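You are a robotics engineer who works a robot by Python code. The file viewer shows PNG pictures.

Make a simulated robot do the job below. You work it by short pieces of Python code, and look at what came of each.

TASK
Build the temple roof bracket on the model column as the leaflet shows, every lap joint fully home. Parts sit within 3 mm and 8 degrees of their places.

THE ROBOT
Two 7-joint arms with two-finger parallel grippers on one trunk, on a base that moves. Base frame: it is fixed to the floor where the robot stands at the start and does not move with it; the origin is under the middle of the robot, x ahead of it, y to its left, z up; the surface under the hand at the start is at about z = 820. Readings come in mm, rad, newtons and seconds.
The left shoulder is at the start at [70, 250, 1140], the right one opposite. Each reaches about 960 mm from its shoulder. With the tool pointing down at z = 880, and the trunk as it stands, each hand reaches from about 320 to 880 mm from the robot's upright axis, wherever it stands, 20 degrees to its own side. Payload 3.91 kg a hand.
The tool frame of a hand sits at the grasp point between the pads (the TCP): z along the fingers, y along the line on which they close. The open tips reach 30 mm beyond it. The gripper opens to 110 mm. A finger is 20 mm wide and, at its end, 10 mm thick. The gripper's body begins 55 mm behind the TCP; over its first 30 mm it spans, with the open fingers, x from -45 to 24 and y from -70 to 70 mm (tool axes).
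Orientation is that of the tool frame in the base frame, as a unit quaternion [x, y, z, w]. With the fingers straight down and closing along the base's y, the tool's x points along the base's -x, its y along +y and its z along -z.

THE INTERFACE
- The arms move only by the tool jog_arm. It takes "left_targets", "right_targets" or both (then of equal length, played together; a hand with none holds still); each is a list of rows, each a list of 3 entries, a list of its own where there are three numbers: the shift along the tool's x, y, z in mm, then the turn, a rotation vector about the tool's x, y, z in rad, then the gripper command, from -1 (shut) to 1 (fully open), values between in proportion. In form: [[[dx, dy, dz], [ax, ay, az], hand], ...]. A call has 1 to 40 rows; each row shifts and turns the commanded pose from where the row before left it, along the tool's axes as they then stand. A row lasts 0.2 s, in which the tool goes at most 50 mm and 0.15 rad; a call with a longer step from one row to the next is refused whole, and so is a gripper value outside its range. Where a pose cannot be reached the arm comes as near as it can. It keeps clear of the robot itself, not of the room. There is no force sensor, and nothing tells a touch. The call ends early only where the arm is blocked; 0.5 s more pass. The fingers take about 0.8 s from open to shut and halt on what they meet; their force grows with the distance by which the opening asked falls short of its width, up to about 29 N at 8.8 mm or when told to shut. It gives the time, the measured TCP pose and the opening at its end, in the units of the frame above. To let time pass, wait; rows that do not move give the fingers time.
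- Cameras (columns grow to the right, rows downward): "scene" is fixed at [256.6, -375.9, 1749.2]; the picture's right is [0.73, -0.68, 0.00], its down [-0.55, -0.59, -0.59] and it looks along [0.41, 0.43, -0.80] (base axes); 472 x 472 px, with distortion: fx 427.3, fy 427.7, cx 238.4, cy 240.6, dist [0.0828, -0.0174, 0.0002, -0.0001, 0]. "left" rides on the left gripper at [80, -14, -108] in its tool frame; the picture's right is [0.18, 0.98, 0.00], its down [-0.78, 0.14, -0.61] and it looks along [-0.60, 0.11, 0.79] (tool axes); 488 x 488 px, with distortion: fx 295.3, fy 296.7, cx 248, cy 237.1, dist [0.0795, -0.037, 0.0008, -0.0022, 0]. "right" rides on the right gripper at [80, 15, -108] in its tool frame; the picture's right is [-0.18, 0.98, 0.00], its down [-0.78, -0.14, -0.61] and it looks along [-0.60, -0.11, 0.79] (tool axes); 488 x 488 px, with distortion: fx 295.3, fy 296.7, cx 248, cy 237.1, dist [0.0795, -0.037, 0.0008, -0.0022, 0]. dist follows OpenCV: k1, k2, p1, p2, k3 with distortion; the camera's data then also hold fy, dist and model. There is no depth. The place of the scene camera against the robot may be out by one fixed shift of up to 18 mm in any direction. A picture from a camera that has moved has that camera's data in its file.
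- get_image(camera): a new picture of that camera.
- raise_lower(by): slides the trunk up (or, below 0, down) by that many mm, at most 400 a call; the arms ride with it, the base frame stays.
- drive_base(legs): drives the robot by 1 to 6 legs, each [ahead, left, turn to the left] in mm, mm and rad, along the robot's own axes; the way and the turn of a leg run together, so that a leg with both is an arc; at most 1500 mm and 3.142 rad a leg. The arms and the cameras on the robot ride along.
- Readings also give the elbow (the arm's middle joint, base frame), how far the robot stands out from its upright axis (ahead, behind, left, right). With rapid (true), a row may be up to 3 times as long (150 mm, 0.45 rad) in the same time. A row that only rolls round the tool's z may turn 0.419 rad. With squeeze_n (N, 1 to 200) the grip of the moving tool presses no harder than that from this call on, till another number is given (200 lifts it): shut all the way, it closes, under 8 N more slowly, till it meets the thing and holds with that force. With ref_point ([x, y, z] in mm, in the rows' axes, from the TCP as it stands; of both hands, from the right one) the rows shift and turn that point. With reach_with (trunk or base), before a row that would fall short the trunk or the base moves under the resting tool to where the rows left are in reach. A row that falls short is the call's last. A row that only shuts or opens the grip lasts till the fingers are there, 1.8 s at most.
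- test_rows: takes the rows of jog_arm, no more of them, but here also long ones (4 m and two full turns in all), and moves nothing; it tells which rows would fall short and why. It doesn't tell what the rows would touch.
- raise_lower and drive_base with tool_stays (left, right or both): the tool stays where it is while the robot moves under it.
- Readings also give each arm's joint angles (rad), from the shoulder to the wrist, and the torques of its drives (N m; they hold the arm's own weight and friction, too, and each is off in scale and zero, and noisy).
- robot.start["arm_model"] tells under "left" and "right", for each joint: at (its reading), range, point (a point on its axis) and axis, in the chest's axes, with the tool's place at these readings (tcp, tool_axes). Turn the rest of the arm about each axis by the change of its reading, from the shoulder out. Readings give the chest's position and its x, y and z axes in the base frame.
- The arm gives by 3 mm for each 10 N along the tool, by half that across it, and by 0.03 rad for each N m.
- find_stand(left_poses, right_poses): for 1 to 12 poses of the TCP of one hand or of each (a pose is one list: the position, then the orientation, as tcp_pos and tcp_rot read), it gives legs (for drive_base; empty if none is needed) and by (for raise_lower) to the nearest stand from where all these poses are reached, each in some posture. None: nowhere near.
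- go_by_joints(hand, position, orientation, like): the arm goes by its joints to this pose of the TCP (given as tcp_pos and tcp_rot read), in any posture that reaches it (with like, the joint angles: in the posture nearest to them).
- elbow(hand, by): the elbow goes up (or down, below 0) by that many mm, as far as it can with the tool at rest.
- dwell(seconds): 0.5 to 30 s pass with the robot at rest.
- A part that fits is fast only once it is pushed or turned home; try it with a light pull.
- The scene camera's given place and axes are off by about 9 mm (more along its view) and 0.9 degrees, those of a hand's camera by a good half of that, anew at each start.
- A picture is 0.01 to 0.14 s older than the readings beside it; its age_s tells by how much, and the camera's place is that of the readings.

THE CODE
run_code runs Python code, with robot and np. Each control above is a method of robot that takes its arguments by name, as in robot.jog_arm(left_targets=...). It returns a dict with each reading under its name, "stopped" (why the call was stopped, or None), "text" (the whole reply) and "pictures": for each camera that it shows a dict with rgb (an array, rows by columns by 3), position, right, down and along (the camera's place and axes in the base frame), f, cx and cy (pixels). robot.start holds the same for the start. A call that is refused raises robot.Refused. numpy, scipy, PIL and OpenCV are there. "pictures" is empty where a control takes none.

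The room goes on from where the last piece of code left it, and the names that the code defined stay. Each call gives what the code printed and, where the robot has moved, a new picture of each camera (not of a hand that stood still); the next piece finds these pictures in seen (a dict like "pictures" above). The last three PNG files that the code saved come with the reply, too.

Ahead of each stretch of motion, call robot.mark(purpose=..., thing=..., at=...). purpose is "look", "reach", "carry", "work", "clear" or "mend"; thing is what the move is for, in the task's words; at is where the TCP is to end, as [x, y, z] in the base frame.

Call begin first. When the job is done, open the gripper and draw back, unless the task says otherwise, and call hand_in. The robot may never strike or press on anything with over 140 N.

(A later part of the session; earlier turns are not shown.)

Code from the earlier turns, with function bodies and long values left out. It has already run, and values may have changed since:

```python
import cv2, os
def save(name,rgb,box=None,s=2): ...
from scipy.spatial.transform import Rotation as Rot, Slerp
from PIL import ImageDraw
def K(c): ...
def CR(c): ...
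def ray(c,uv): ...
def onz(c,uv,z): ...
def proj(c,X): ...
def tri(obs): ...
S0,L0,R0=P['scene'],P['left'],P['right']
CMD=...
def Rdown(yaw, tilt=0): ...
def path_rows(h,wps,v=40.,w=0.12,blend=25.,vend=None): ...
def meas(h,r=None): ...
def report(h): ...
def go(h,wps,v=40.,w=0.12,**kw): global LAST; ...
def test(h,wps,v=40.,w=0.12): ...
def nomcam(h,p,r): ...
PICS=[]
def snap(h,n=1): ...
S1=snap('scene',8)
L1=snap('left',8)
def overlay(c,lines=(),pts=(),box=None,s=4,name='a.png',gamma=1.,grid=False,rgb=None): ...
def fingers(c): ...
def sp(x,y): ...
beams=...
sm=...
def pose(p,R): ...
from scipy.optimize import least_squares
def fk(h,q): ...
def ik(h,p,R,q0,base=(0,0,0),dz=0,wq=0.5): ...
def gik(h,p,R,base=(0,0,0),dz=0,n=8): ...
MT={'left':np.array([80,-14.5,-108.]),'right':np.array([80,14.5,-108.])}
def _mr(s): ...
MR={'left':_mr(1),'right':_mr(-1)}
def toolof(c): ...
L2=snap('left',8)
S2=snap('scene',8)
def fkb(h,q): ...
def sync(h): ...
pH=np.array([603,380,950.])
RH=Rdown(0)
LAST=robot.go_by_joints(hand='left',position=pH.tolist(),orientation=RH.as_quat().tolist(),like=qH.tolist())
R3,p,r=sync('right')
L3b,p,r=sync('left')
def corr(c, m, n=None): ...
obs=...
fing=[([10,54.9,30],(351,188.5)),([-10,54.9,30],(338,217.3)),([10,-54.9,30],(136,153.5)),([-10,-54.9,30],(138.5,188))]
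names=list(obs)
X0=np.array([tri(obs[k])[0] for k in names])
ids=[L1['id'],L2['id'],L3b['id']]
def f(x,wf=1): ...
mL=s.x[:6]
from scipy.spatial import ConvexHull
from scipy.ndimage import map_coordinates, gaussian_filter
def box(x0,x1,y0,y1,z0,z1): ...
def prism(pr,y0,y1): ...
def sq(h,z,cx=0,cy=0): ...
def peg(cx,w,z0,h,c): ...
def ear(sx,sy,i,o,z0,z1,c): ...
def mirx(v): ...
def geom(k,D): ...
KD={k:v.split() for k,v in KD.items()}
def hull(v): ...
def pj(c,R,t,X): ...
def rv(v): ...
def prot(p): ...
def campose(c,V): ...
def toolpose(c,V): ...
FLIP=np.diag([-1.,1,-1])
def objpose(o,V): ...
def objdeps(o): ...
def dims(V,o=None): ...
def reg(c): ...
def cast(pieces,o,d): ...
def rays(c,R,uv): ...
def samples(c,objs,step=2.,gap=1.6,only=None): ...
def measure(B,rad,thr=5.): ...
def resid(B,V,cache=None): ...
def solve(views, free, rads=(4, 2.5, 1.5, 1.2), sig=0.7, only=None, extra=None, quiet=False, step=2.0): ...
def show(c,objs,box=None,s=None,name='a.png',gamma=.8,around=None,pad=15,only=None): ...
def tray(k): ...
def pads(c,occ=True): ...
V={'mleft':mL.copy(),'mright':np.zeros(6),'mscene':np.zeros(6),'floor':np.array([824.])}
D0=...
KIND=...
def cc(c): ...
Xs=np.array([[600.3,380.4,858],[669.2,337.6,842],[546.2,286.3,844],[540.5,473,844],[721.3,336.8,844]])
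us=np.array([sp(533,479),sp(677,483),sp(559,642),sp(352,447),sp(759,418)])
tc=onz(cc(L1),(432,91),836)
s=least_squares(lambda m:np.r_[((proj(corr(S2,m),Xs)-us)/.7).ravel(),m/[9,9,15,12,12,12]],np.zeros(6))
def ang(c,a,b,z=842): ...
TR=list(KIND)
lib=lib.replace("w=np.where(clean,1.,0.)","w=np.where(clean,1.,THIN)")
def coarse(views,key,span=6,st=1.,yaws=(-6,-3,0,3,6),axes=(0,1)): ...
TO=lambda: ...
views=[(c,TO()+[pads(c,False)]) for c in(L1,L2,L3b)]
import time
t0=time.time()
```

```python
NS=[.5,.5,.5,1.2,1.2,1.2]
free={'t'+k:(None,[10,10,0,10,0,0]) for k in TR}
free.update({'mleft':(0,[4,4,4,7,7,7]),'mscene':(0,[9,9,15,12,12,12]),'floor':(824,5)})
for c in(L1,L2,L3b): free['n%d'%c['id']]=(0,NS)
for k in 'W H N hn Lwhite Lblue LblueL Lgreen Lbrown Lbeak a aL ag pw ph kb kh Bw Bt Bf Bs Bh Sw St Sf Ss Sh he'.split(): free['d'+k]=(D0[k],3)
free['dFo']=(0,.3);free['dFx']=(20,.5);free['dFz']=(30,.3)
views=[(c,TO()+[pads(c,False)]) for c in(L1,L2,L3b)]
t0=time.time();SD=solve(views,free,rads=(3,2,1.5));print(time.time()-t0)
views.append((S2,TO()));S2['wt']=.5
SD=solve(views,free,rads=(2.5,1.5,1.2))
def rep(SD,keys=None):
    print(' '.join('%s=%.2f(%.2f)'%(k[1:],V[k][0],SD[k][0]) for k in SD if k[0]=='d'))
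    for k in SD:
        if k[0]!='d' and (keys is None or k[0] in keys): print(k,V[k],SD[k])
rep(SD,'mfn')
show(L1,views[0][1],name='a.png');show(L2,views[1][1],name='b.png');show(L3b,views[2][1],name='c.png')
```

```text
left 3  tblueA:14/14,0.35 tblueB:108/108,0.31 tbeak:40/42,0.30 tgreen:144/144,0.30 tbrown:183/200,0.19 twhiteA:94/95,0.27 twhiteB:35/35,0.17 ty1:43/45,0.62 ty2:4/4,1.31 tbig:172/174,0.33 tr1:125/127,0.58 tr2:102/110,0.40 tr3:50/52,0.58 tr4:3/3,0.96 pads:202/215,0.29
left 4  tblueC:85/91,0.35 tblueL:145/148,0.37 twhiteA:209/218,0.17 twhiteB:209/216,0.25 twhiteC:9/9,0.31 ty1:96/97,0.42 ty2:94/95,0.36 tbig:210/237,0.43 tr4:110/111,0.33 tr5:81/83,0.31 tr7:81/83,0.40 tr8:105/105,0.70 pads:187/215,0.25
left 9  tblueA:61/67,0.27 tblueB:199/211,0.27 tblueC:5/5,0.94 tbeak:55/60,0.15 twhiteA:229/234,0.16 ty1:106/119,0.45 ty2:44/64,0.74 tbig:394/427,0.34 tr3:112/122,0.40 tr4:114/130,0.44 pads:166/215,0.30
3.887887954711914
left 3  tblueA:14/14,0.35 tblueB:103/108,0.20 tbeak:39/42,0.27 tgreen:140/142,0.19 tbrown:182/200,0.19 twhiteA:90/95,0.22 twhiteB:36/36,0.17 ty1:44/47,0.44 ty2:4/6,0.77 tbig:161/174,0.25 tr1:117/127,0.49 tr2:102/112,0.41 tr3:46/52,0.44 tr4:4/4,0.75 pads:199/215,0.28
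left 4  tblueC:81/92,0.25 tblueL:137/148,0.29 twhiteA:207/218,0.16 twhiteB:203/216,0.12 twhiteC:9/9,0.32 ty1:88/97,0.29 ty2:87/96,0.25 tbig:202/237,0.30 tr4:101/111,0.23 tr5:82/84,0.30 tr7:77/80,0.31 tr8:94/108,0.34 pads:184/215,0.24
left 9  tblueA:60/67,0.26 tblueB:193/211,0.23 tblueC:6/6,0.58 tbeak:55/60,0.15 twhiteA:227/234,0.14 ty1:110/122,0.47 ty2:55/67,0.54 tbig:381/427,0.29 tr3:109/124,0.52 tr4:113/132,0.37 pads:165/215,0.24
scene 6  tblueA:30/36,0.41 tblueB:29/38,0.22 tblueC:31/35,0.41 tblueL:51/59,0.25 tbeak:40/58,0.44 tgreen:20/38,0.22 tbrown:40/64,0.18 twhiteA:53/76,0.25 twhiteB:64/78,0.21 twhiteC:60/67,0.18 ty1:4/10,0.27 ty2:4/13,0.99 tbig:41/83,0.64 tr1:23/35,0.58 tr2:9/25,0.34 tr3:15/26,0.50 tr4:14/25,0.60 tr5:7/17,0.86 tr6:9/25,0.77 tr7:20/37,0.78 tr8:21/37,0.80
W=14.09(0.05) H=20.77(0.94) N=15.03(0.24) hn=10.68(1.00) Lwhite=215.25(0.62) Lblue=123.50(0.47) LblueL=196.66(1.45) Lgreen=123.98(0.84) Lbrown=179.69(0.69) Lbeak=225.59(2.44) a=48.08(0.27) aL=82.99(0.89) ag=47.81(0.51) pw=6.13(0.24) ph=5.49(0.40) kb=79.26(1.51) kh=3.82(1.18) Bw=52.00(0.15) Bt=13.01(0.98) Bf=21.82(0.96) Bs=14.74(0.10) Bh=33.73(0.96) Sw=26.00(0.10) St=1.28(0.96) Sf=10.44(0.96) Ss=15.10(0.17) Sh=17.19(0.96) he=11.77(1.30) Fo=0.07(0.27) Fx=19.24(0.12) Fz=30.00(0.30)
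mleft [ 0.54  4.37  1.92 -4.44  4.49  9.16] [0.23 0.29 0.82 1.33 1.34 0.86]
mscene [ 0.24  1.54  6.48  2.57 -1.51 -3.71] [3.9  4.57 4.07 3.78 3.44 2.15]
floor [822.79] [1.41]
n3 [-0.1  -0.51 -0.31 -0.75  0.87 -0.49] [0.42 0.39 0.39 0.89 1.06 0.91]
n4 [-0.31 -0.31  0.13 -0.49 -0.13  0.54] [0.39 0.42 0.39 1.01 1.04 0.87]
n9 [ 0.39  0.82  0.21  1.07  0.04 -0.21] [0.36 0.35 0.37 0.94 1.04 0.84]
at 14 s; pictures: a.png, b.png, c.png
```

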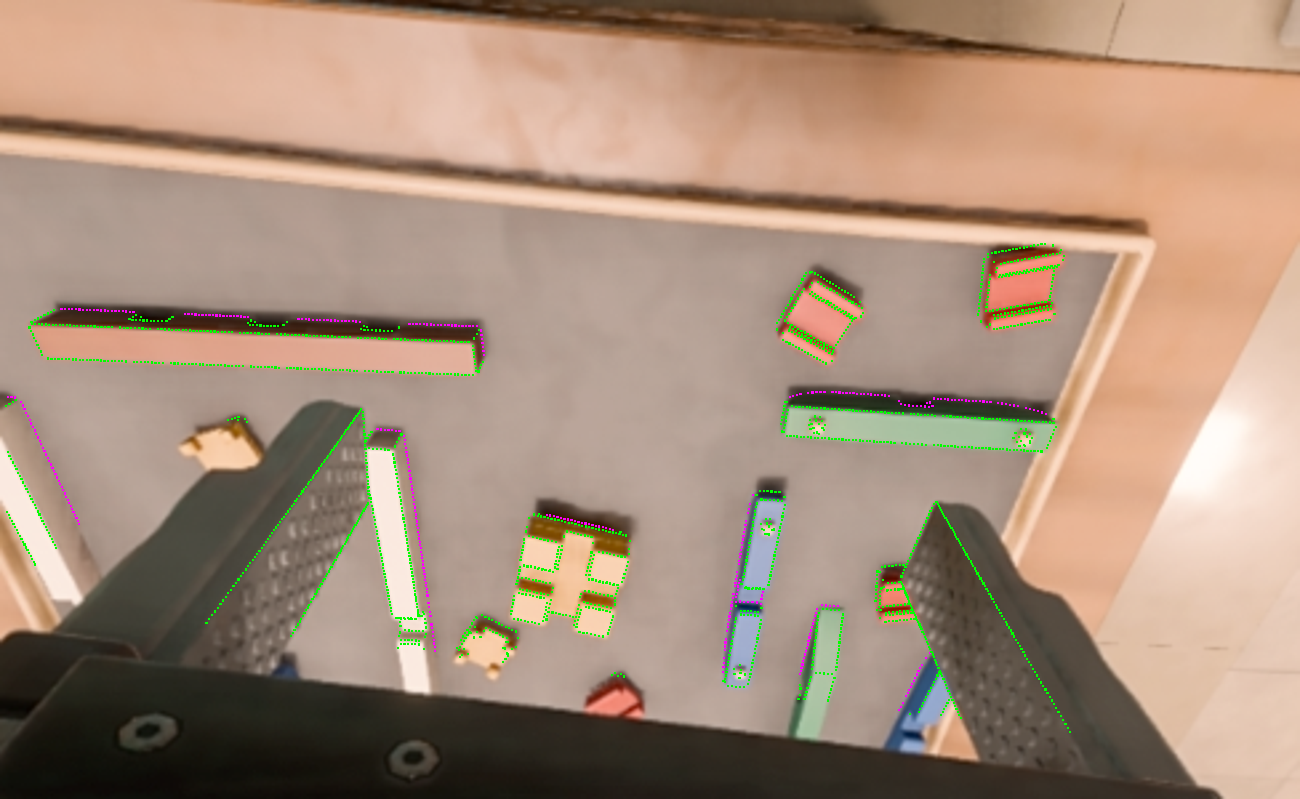

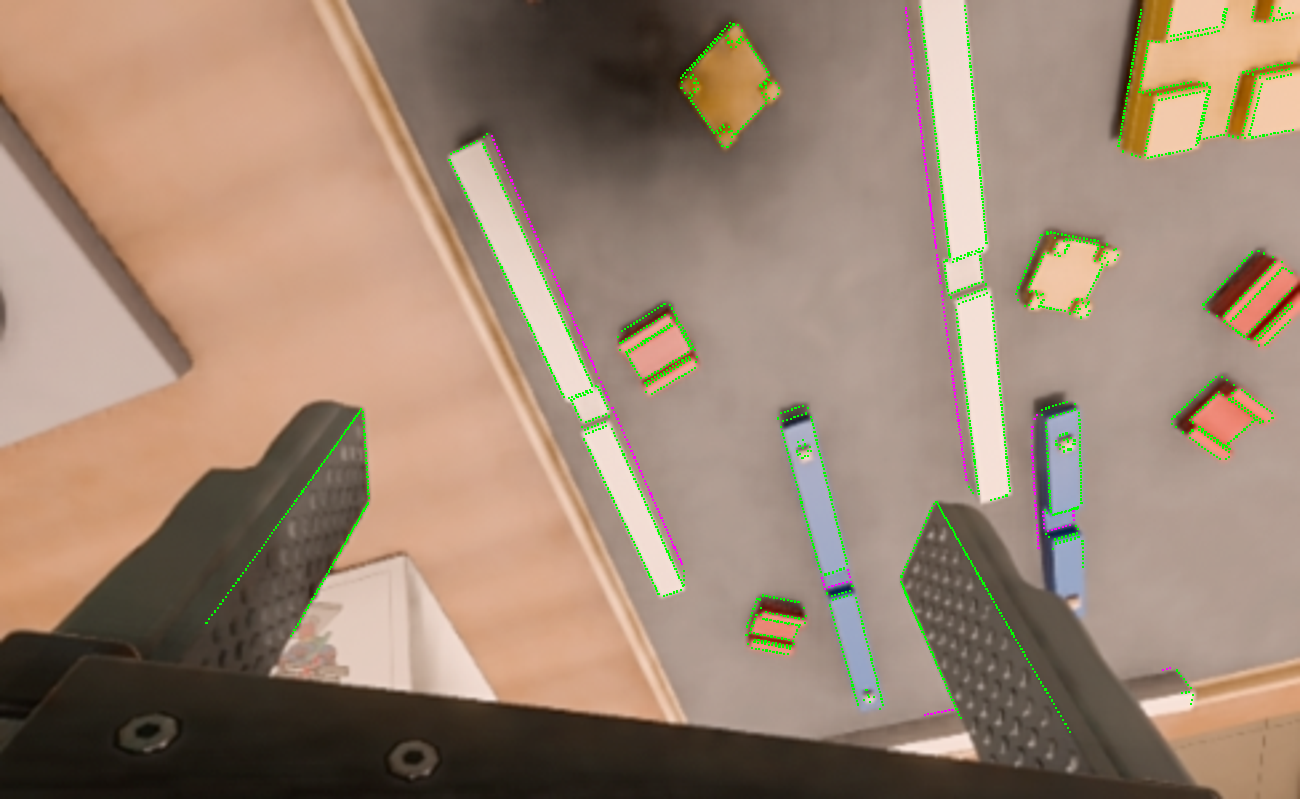

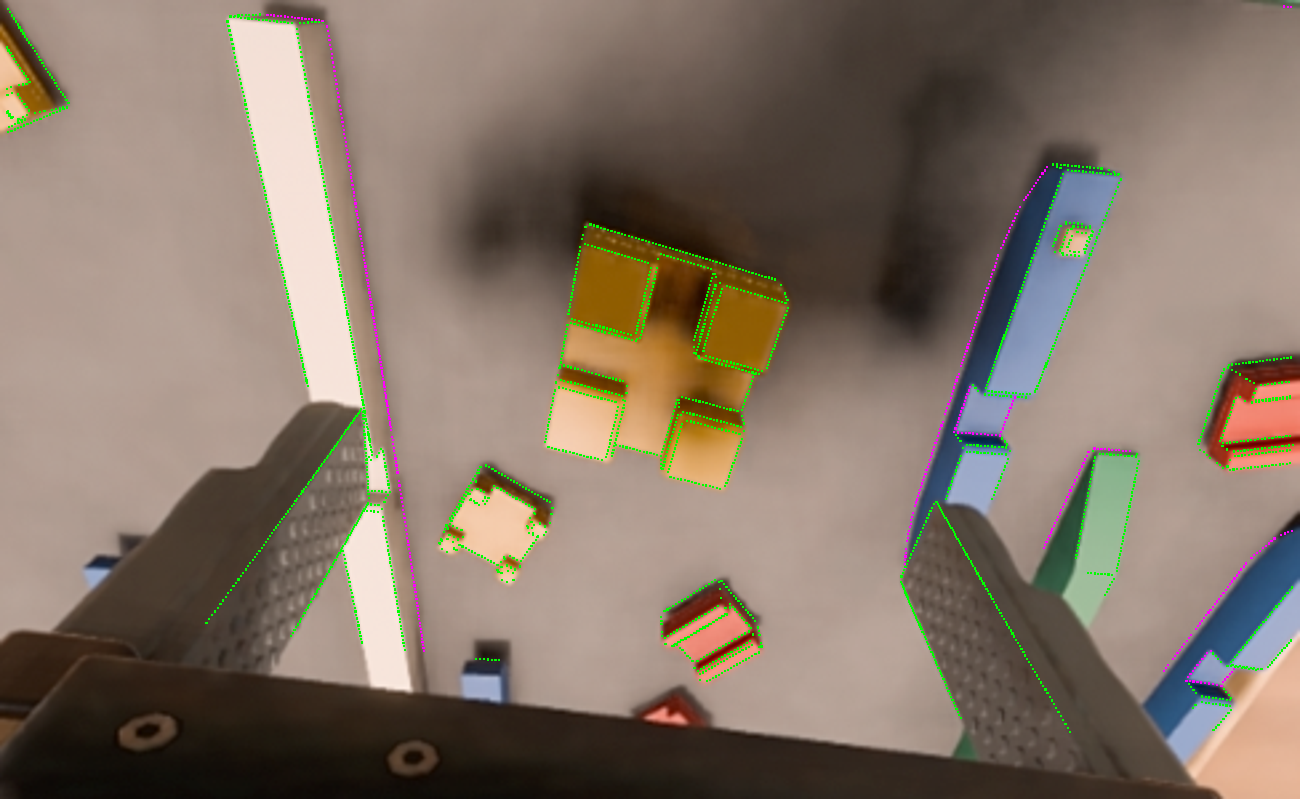

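```python
R0['w']=110.;V['col']=np.array([560,-117,892,5.6,0,0.]);COL=dict(kind='col',how='free',key='col')
# right mount from its finger tips
fr=[([10,55,30],(363.5,166.3)),([-10,55,30],(361.8,201)),([10,-55,30],(143.5,203)),([-10,-55,30],(157,232))]
p,R=toolof(R3)
Xc=lambda x:x[6:9]+Rot.from_euler('z',x[9],degrees=True).apply([[-69,-69,0],[-69,69,0],[69,69,0],[69,-69,0]])
def f(x):
    m=x[:6];c0=corr(R0,m);c3=corr(R3,m);X=Xc(x)
    r=[(proj(c3,p+R.apply(T))-uv)/1. for T,uv in fr]
    r+=[(proj(c0,X)-[(156.6,109),(270.5,72),(293,183),(201.5,206.5)]).ravel(),(proj(c3,X[[0,1,3]])-[(230.5,268),(178.5,217.5),(330.5,233.5)]).ravel()]
    top=x[6:9]+[0,0,x[10]]
    r+=[proj(c0,top)-(228.3,169.5),proj(c3,top)-(251,178),m/[4,4,4,7,7,7]]
    return np.concatenate(r)
s=least_squares(f,np.r_[np.zeros(6),560,-117,836,5.6,58]);print(s.x,s.fun)
V['mright']=s.x[:6].copy();V['col'][:4]=[s.x[6],s.x[7],s.x[8]+s.x[10],s.x[9]];V['dCh'][0]=s.x[10]
vR=[(R0,[COL,pads(R0,False)]+TO()),(R3,[COL,pads(R3,False)]+TO())]
show(R0,vR[0][1],name='a.png',box=(130,50,320,220));show(R3,vR[1][1],name='b.png',box=(90,110,350,290))
```

```text
[  -2.67   -3.45    5.28   -4.95    2.52    1.38  556.47 -116.6   839.87    5.83   59.74] [-0.13 -0.59 -0.96  0.69 -0.06 -1.19  0.88  0.43 -0.63  0.05  0.61  0.06  0.91 -0.26 -0.69 -0.05 -0.34  1.33 -0.31 -0.18  0.54 -0.92  0.44  0.72  0.05  0.32
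 -0.67 -0.86  1.32 -0.71  0.36  0.2 ]
at 14 s; pictures: a.png, b.png
```

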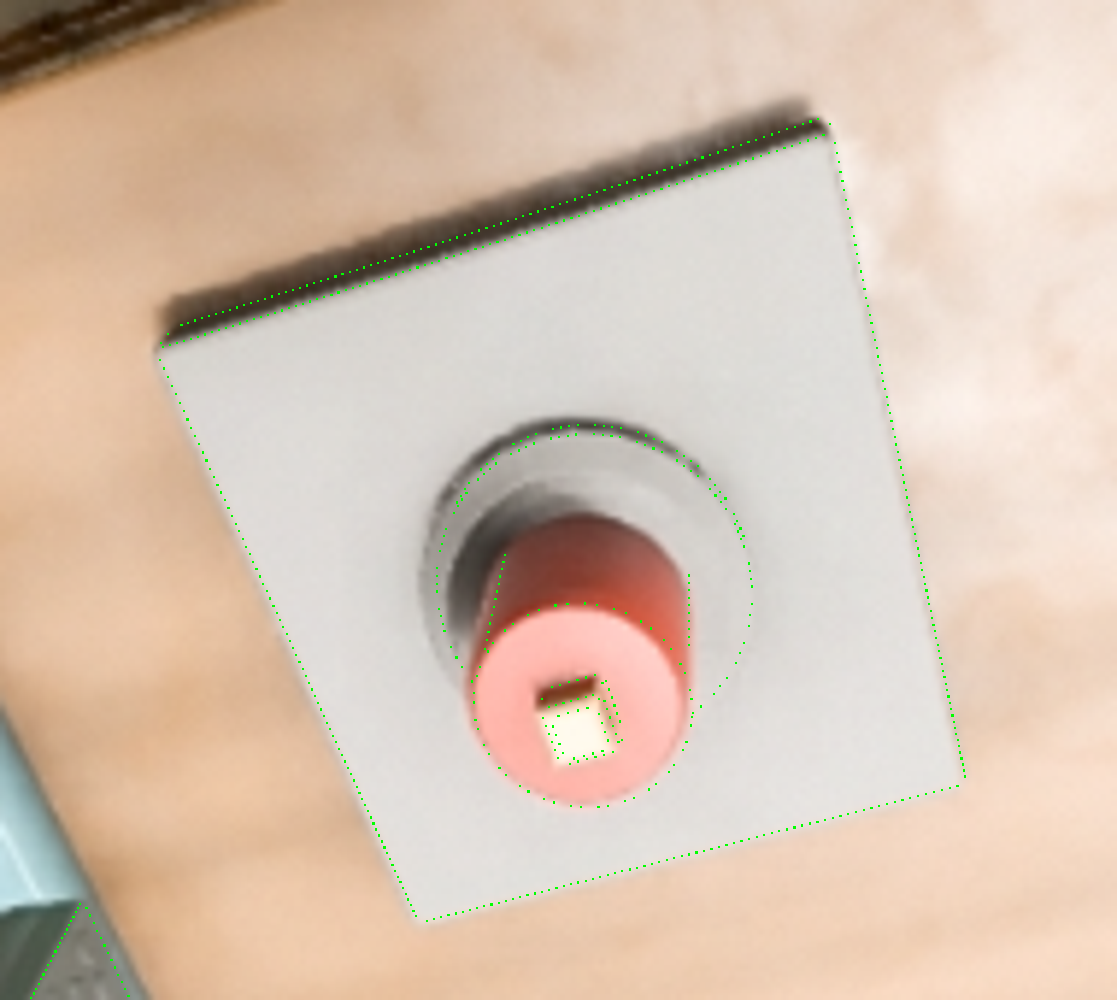

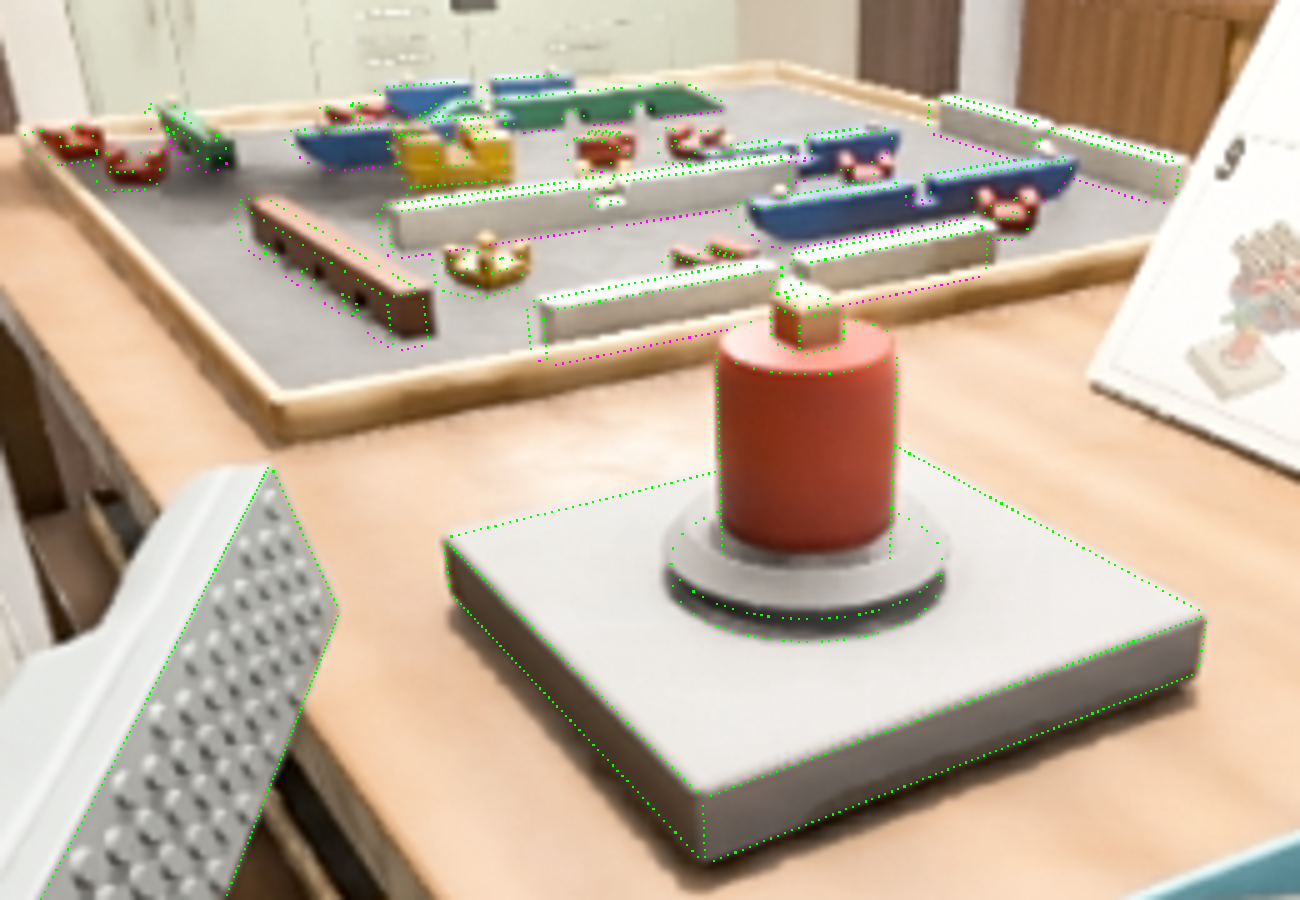

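```python
lib=lib.replace("if o['kind']=='col' and pi in(1,3) and abs(v[a,2]-v[b,2])>1 and False: continue","if o['kind']=='col' and (pi==3 or (pi==1 and min(v[a,2],v[b,2])<-1 and abs(v[a,2]-v[b,2])<8) or (pi==2 and max(v[a,2],v[b,2])<v[:,2].max()-1)): continue")
lib=lib.replace("cy(D['Cr'],z,0),","np.vstack([cy(D['Cr'],z,-5),cy(D['Ct'],-1,0)[1::2]]),").replace("'Cp Cph Cpc Cr Ch Pw Ph Cr2 Ch2'","'Cp Cph Cpc Cr Ct Ch Pw'").replace("cy(D['Cr2'],z,z+D['Ch2'])","cy(35,z,z+15)").replace("z-D['Ph']","z-20")
exec(lib);V['dCt']=np.array([20.5]);V['dCr'][0]=22;D0.update(Ct=20.5,Cr=22,Pw=140,Ch=60)
V['dSh'][0]=18.5;V['dSt'][0]=4;V['dSf'][0]=10.5
NS=[.7,.7,.7,1.6,1.6,1.6]
for c in(L1,L2,L3b,R0,R3): free['n%d'%c['id']]=(0,NS)
free['mright']=(0,[4,4,4,7,7,7]);free['col']=(None,[10,10,10,5,0,0])
for k in 'Cp Cph Cr Ct Ch Pw'.split(): free['d'+k]=(D0[k],3)
free['dH']=(20,.01);free['dSt']=(4,.5);free['dhe']=(11,.5)
views=[(c,TO()+[COL,pads(c,False)]) for c in(L1,L2,L3b,R0,R3)]+[(S2,TO()+[COL])]
SD=solve(views,free,rads=(4,3,2,1.5,1.2))
rep(SD,'mfnc')
for k in TR: print(k,V['t'+k][[0,1,3]],SD['t'+k][[0,1,3]])
show(R3,views[4][1],name='a.png',box=(90,110,350,290));show(L3b,views[2][1],name='b.png',box=(150,70,310,265));show(S2,views[5][1],name='c.png',box=(40,105,310,390))
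```

```text
left 3  tblueA:12/12,0.26 tblueB:104/108,0.21 tbeak:36/39,0.22 tgreen:135/137,0.20 tbrown:185/201,0.19 twhiteA:88/93,0.21 twhiteB:35/35,0.17 ty1:39/43,0.60 ty2:2/4,1.16 tbig:162/174,0.27 tr1:117/127,0.43 tr2:102/111,0.39 tr3:45/52,0.52 pads:193/211,0.29
left 4  tblueC:80/90,0.24 tblueL:141/146,0.39 twhiteA:206/217,0.16 twhiteB:203/216,0.14 twhiteC:9/9,0.35 ty1:85/98,0.31 ty2:88/95,0.28 tbig:200/237,0.28 tr4:101/111,0.22 tr5:84/85,0.28 tr7:80/82,0.34 tr8:96/107,0.36 col:93/94,0.11 pads:182/211,0.21
left 9  tblueA:61/68,0.26 tblueB:193/210,0.24 tbeak:55/61,0.14 twhiteA:226/233,0.14 ty1:97/119,0.30 ty2:41/66,0.78 tbig:381/427,0.30 tr3:110/123,0.35 tr4:108/132,0.26 pads:159/211,0.24
right 10  tblueL:7/12,0.26 tbrown:30/31,0.17 twhiteB:59/60,0.27 tr8:81/91,0.56 col:285/292,0.38 pads:229/246,0.28
right 8  tblueA:20/20,0.31 tblueB:29/30,0.55 tblueC:33/35,0.46 tblueL:55/64,0.42 tbeak:32/34,0.47 tgreen:20/26,0.49 tbrown:49/55,0.41 twhiteA:89/92,0.44 twhiteB:89/104,0.47 twhiteC:51/55,0.50 ty1:3/4,0.40 ty2:23/27,0.38 tbig:40/52,0.49 tr1:16/20,0.27 tr2:17/22,0.43 tr3:9/10,0.40 tr4:21/25,0.42 tr5:12/13,0.43 tr6:9/14,0.96 tr7:18/18,0.30 tr8:18/19,0.37 col:226/235,0.31 pads:245/246,0.16
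scene 6  tblueA:28/34,0.41 tblueB:26/35,0.27 tblueC:30/34,0.46 tblueL:49/57,0.27 tbeak:40/58,0.43 tgreen:23/35,0.88 tbrown:28/64,0.54 twhiteA:55/74,0.35 twhiteB:67/78,0.23 twhiteC:58/65,0.14 ty1:5/10,0.31 ty2:6/13,0.63 tbig:46/78,0.75 tr1:23/31,0.64 tr2:2/23,0.41 tr3:17/26,0.53 tr4:14/25,0.77 tr5:6/17,0.96 tr6:16/29,0.96 tr7:23/36,0.33 tr8:28/37,0.68 col:104/153,0.28
W=14.10(0.05) H=20.00(0.01) N=15.11(0.24) hn=10.12(0.34) Lwhite=215.39(0.46) Lblue=123.44(0.42) LblueL=197.47(1.60) Lgreen=123.70(0.82) Lbrown=179.81(0.52) Lbeak=222.88(1.78) a=48.04(0.26) aL=83.56(1.10) ag=47.64(0.49) pw=6.06(0.24) ph=5.49(0.42) kb=77.95(1.32) kh=3.66(0.74) Bw=51.98(0.13) Bt=12.37(0.34) Bf=21.23(0.28) Bs=14.72(0.09) Bh=33.13(0.25) Sw=26.07(0.09) St=2.34(0.24) Sf=10.31(0.20) Ss=15.29(0.16) Sh=17.24(0.20) he=10.98(0.45) Fo=0.49(0.24) Fx=19.35(0.09) Fz=29.64(0.28) Cp=11.71(0.36) Cph=10.76(0.41) Cr=21.61(0.21) Ct=20.28(0.22) Ch=59.74(0.27) Pw=138.86(0.25)
mleft [ 0.36  4.63  0.37 -5.99  5.5   7.54] [0.21 0.27 0.67 1.34 1.23 0.75]
mscene [-14.5   10.87  -3.68   9.32   9.7   -4.19] [2.8  3.75 2.64 3.21 2.56 1.66]
floor [825.57] [0.61]
n3 [ 0.06 -0.87  0.01 -1.45  0.75 -0.14] [0.48 0.49 0.49 1.04 1.35 1.02]
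n4 [ 0.35 -0.36  1.32 -1.77 -0.48  1.68] [0.42 0.45 0.41 1.17 1.28 0.96]
n9 [0.8  0.65 0.75 1.07 0.64 0.4 ] [0.41 0.45 0.4  1.13 1.3  0.99]
n10 [-0.29  0.62 -0.76 -1.15  0.76 -0.31] [0.46 0.53 0.48 1.17 1.3  1.2 ]
n8 [-0.78 -0.04 -1.33 -1.98 -0.67  1.54] [0.49 0.63 0.54 1.07 1.15 1.04]
mright [-2.04 -1.84  3.94  1.46 -1.81  1.55] [0.16 0.24 0.66 1.02 0.97 0.81]
col [ 554.04 -117.28  900.04    5.67    0.      0.  ] [0.47 0.5  0.6  0.09 0.   0.  ]
blueA [681.44 607.3    0.36] [0.72 0.88 0.46]
blueB [601.92 480.73   5.35] [0.57 0.58 0.14]
blueC [785.69 344.43   5.66] [0.71 0.54 0.33]
blueL [792.76 230.71   5.75] [0.91 0.46 0.14]
beak [721.93 542.13   5.7 ] [1.04 0.98 0.5 ]
green [493.9  532.33 -84.25] [0.58 0.74 0.17]
brown [510.36 240.81 -81.4 ] [0.48 0.43 0.09]
whiteA [654.1  298.2    6.23] [0.54 0.41 0.07]
whiteB [670.   129.6    7.41] [0.53 0.41 0.08]
whiteC [929.38 314.29 -88.66] [1.07 0.93 0.37]
y1 [667.24 339.25 -23.87] [0.55 0.45 0.53]
y2 [569.4  214.94 -61.6 ] [0.49 0.39 0.61]
big [601.25 381.77  -4.54] [0.52 0.45 0.11]
r1 [431.17 554.26 108.75] [0.63 0.73 0.85]
r2 [457.11 474.71  72.87] [0.57 0.59 0.97]
r3 [589.16 564.33 106.98] [0.61 0.75 0.64]
r4 [698.14 418.55 137.68] [0.61 0.54 0.63]
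r5 [751.18 413.23  45.48] [0.67 0.59 0.99]
r6 [791.42 299.11  74.01] [2.73 5.5  7.67]
r7 [820.92 194.02  62.83] [0.73 0.54 1.5 ]
r8 [654.31 166.63 106.89] [0.51 0.44 0.86]
at 14 s; pictures: a.png, b.png, c.png
```

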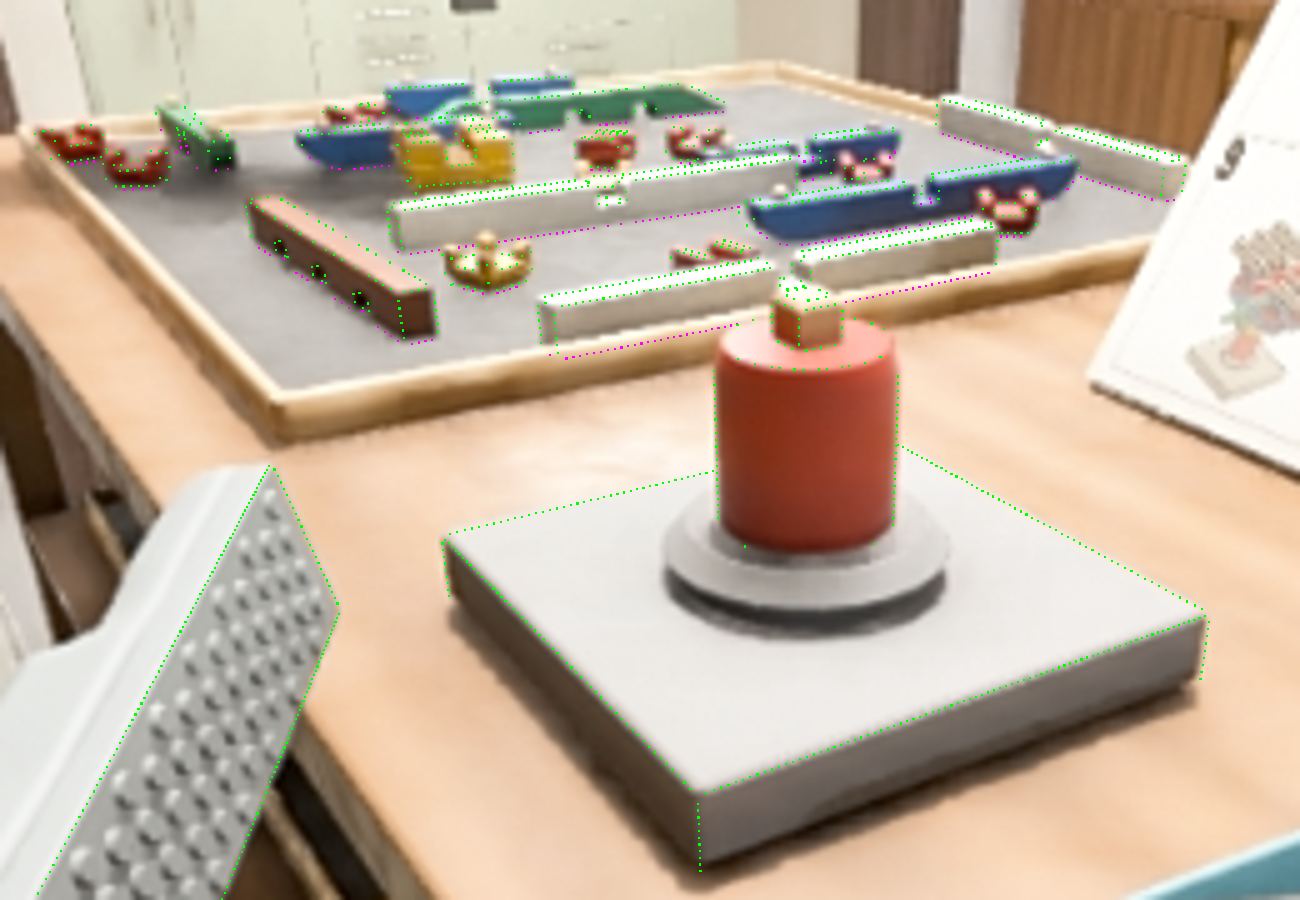

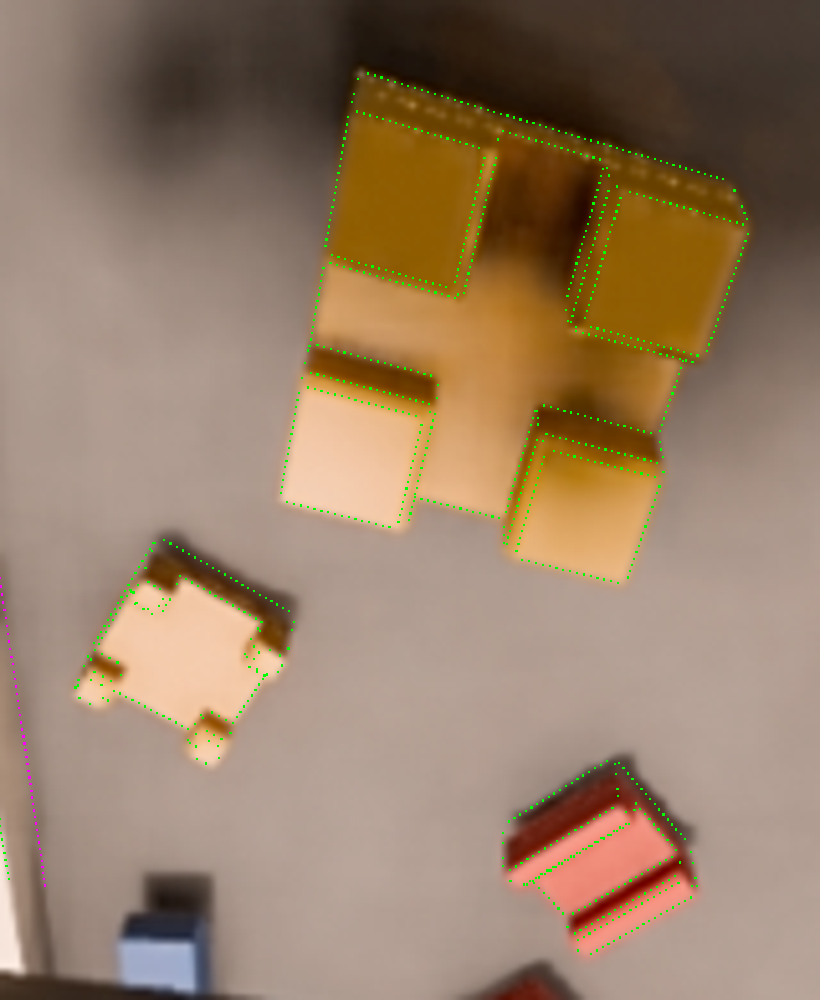

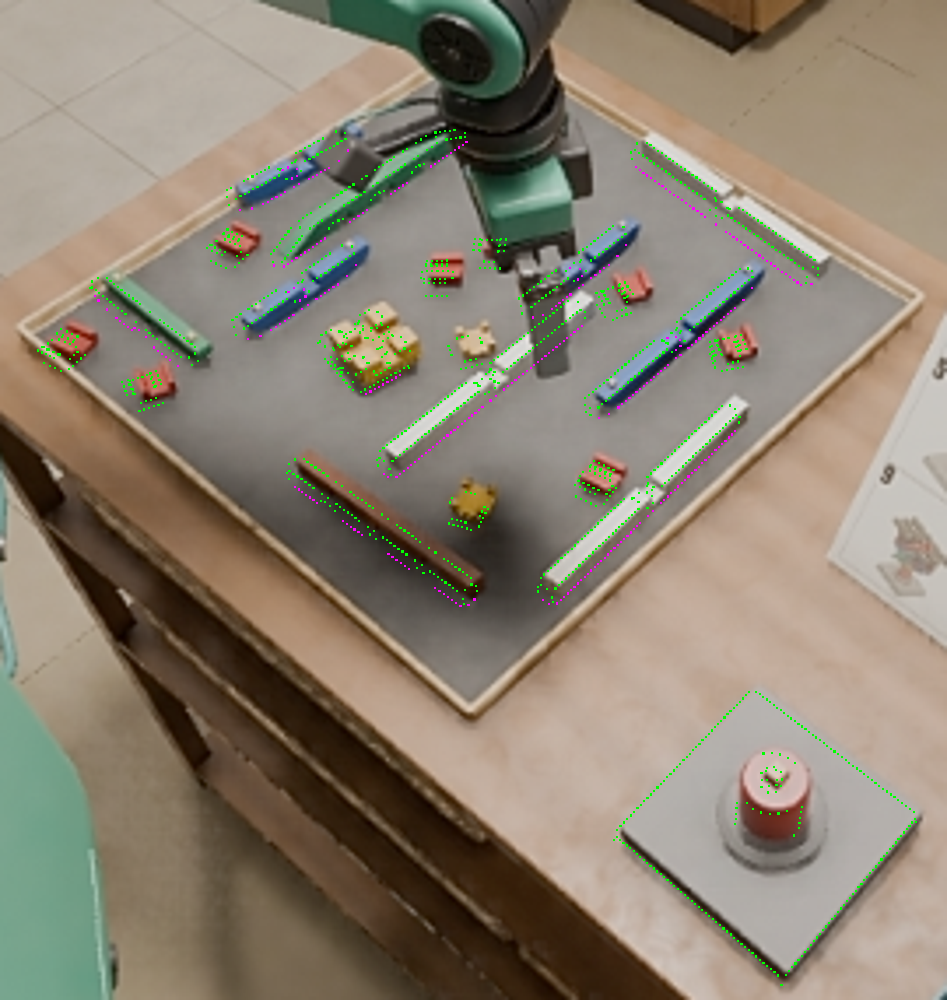

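```python
lib=lib.replace("else .3)\n","else (dims(V)['Sf']-.6 if o['kind'] in('red','yel') and o['how']=='tray' else .3))\n");exec(lib)
reg(S1);S1['wt']=.5
# scene camera by a search over picture shifts
Bs=samples(S1,TO()+[COL]);g=[gaussian_filter(S1['_im'],(.7,.7,0),order=o) for o in((0,1,0),(1,0,0))]
uv=np.vstack([B['uv'][B['w0']>0] for B in Bs]);nr=np.vstack([B['nr'][B['w0']>0] for B in Bs])
best=max((np.minimum(np.linalg.norm(np.stack([sum(map_coordinates(g[a][...,j],[uv[:,1]+dy,uv[:,0]+dx],order=1)*nr[:,a] for a in(0,1)) for j in range(3)],-1),axis=1),40).sum(),dx,dy) for dx in np.arange(-5,5,.5) for dy in np.arange(-5,5,.5));print(best)
V['mscene'][3]+=best[2]/.427;V['mscene'][4]-=best[1]/.427
solve([(S1,TO()+[COL])],{'mscene':(0,[9,9,15,12,12,12])},rads=(2,1.5,1.2),quiet=True)
for k in('r6',): print(coarse([(S1,TO()),(R3,TO())],'t'+k,span=8,yaws=range(-30,31,6)))
V['dSt'][0]=4;free.pop('dSt');views[-1]=(S1,TO()+[COL])
SD=solve(views,free,rads=(2,1.5,1.2),quiet=True);rep(SD,'mfnc')
for k in TR: print(k,V['t'+k][[0,1,3]],end='; ')
GLOB=list(views[:-1])
def G(w): return w/55-1
def yawof(R): return np.degrees(np.arctan2(-R[1,0],-R[0,0]))
def wrap(a,m=360): return (a+m/2)%m-m/2
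def grip(h,g,pre=1,**kw):
    global LAST
    LAST=robot.jog_arm(**{h+'_targets':[[[0,0,0],[0,0,0],float(g)]]},**kw);CMD[h][2]=g;report(h);return LAST[h+'_gripper_width']
def look(n=6):
    c=reg(snap('left',n));c['cmd']=(CMD['left'][0].copy(),CMD['left'][1]);return c
def tocmd(c,p,R):
    # command that brings the true tool pose to (p,R), by the error seen in picture c
    Rt,pt=toolpose(c,V);pc,Rc=c['cmd'];E=Rot.from_matrix(Rt)*Rc.inv()
    return np.array(p,float)-(pt-pc),E.inv()*R
L3b['cmd']=(CMD['left'][0].copy(),CMD['left'][1])
Rt,pt=toolpose(L3b,V);print('\ntrue',pt,np.degrees((Rot.from_matrix(Rt)*RH.inv()).as_rotvec()))
show(S1,views[-1][1],name='c.png',box=(40,105,310,390))
```

```text
(np.float64(28016.0442649568), np.float64(2.5), np.float64(-2.0))
[ 7. -6.  0. 18.  0.  0.]
W=14.10(0.05) H=20.00(0.01) N=15.10(0.23) hn=10.06(0.33) Lwhite=215.44(0.45) Lblue=123.41(0.42) LblueL=196.17(1.50) Lgreen=123.80(0.80) Lbrown=179.88(0.52) Lbeak=222.22(1.77) a=48.02(0.26) aL=83.95(1.09) ag=47.67(0.49) pw=6.07(0.24) ph=5.47(0.42) kb=77.59(1.33) kh=3.39(0.73) Bw=51.99(0.13) Bt=12.26(0.34) Bf=21.11(0.28) Bs=14.72(0.09) Bh=33.01(0.25) Sw=26.06(0.09) Sf=10.07(0.21) Ss=15.14(0.16) Sh=16.90(0.22) he=10.99(0.45) Fo=0.51(0.24) Fx=19.36(0.09) Fz=29.63(0.28) Cp=11.70(0.36) Cph=10.78(0.41) Cr=21.62(0.21) Ct=20.22(0.21) Ch=59.74(0.27) Pw=138.90(0.25)
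mleft [ 0.41  4.67  0.29 -5.78  5.2   7.63] [0.21 0.27 0.67 1.34 1.23 0.75]
mscene [-4.79  9.09 -2.46  3.08 -4.37 -5.93] [2.52 2.99 2.22 2.57 2.3  1.42]
floor [825.69] [0.61]
n3 [ 0.08 -0.8   0.02 -1.5   0.96 -0.23] [0.47 0.49 0.49 1.04 1.36 1.02]
n4 [ 0.39 -0.34  1.26 -1.89 -0.44  1.87] [0.42 0.45 0.41 1.18 1.28 0.95]
n9 [0.78 0.63 0.73 1.1  0.58 0.26] [0.41 0.45 0.4  1.13 1.3  0.99]
n10 [-0.32  0.6  -0.7  -1.33  0.87 -0.21] [0.46 0.53 0.47 1.17 1.3  1.2 ]
n8 [-0.87 -0.09 -1.31 -2.   -0.66  1.48] [0.49 0.63 0.54 1.07 1.16 1.05]
mright [-2.05 -1.8   3.85  1.6  -1.78  1.43] [0.16 0.24 0.66 1.02 0.97 0.82]
col [ 553.95 -117.36  900.07    5.69    0.      0.  ] [0.47 0.5  0.6  0.09 0.   0.  ]
blueA [681.36 607.09   0.3 ]; blueB [601.85 480.66   5.32]; blueC [785.54 344.34   5.66]; blueL [792.32 230.65   5.76]; beak [721.68 541.69   5.45]; green [493.81 532.23 -84.26]; brown [510.18 240.78 -81.42]; whiteA [653.99 298.15   6.21]; whiteB [669.88 129.61   7.43]; whiteC [930.32 314.36 -88.17]; y1 [667.32 339.26 -23.92]; y2 [569.35 214.86 -61.79]; big [601.19 381.75  -4.55]; r1 [431.27 554.2  109.13]; r2 [457.06 474.62  72.8 ]; r3 [589.32 564.29 106.58]; r4 [698.28 418.64 137.7 ]; r5 [751.2  413.3   45.39]; r6 [798.81 295.91  89.53]; r7 [821.09 193.89  62.87]; r8 [654.3  166.71 106.74]; 
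true [602.66 380.21 951.17] [0.03 0.21 0.33]
at 14 s; pictures: c.png
```

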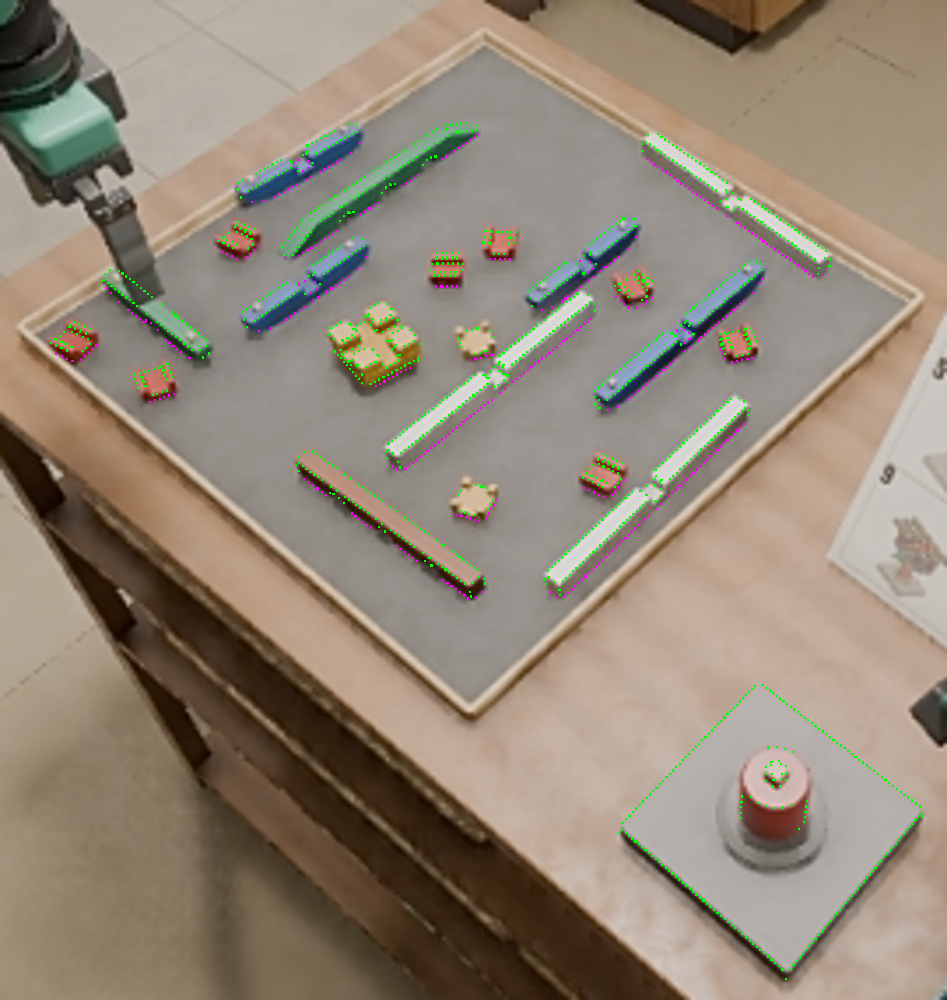

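```python
b=V['tbig'];FL=V['floor'][0]
p,R=tocmd(L3b,[b[0],b[1],FL+41],Rdown(b[3]))
robot.mark(purpose='reach',thing='big block',at=p.tolist())
go('left',[(p+[0,0,35],R,G(72)),(p,R,G(72),25)])
Lg=look()
objs=TO()+[pads(Lg,False)]
SD=solve([(Lg,objs)],{'n%d'%Lg['id']:(0,[2,2,2,4,4,4])},rads=(4,2.5,1.5));rep(SD)
Rt,pt=toolpose(Lg,V);print('true',pt,'cmd',p,np.degrees((Rot.from_matrix(Rt)*R.inv()).as_rotvec()))
show(Lg,objs)
```

```text
left t 15.1 pos [601.2 382.  866.2] err [-0.33  0.47  0.68] roterr(deg) [-0.08  0.22  0.19] w 71.9 stopped None
left 11  tblueB:256/274,0.33 tbeak:35/41,0.30 twhiteA:184/185,0.13 tbig:51/614,1.08 pads:149/193,0.51

n11 [-0.35 -2.35 -0.32  0.05 -0.62 -1.28] [0.05 0.09 0.04 1.   1.1  0.37]
true [600.64 381.22 866.78] cmd [601.53 381.53 865.52] [0.02 0.18 0.26]
at 15 s; pictures: scene, left, a.png
```

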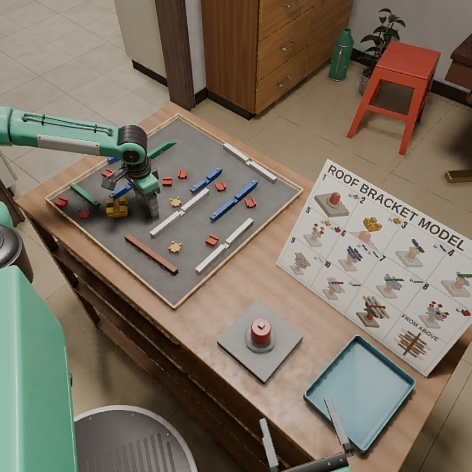

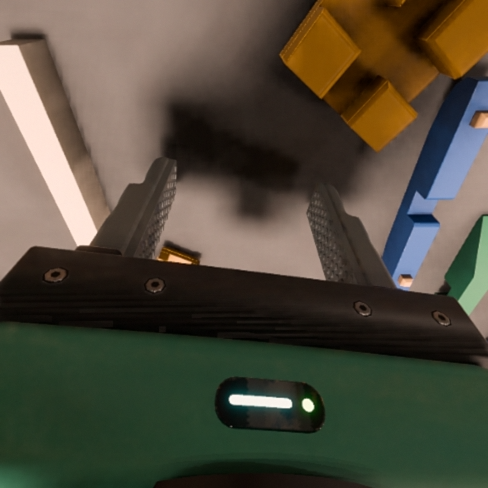

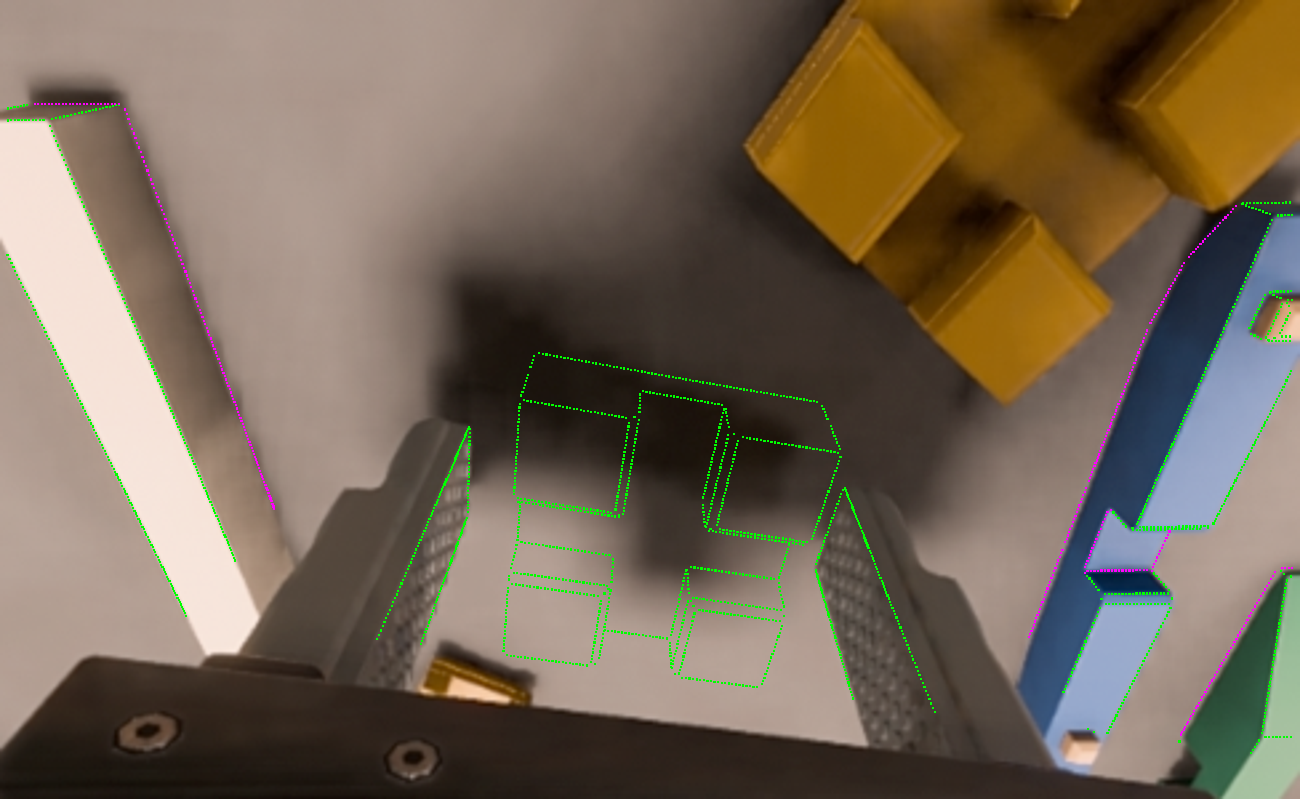

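```python
print(LAST['text'])
sv=CMD['left'];CMD['left']=[pH,RH,1.]
rows,out=path_rows('left',[(p+[0,0,35],R,G(72)),(p,R,G(72),25)]);CMD['left']=sv
for r_ in rows: print(np.round(r_[0],2),np.round(r_[1],3),round(r_[2],2))
S3=reg(snap('scene',8));R4=reg(snap('right',8))
show(S3,TO(),box=(40,130,220,280),name='a.png');show(R4,TO(),box=(90,60,260,190),name='b.png')
```

```text
t: 15.1
left_tcp_pos: [601.2, 382.0, 866.2]
left_tcp_rot: [0.041, 0.999, -0.001, 0.0]
left_gripper_width: 71.9
left_joint angles: [1.398, 1.82, -1.677, 2.037, 1.484, -1.306, 0.565]
left_joint torques: [3.56, 4.96, 14.07, 0.41, -0.05, -0.17, 0.2]
left_elbow: [301.9, 578.6, 1155.0]
right_tcp_pos: [456.0, -311.2, 942.9]
right_tcp_rot: [0.52, 0.391, 0.679, -0.34]
right_gripper_width: 110.0
right_joint angles: [0.717, 0.962, -1.124, 1.915, -0.145, 0.703, -2.117]
right_joint torques: [16.97, 6.49, 7.16, 3.21, 0.71, 0.44, 0.01]
right_elbow: [32.4, -624.5, 965.0]
left joints allow a turn about the tool's z of: [3.491, -2.443]
trunk travel left (down, up): [-576.0, 364.0]
robot x, y, heading: [46.2, -13.1, -0.421]
stands out: [566.0, 290.0, 707.0, 649.0]
chest position: [51.2, -10.2, 1142.9]
chest axes: [[0.9132, -0.4075, -0.0022], [0.4075, 0.9132, -0.0008], [0.0024, -0.0002, 1.0]]
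[0.28 0.3  9.54] [ 0.   -0.    0.02] 0.87
[ 0.72  0.71 25.09] [ 0.   -0.    0.04] 0.5
[ 0.55  0.45 26.92] [ 0.   -0.    0.02] 0.31
[ 0.11  0.04 16.95] [0. 0. 0.] 0.31
[0.02 0.   5.97] [0. 0. 0.] 0.31
at 15 s; pictures: a.png, b.png
```

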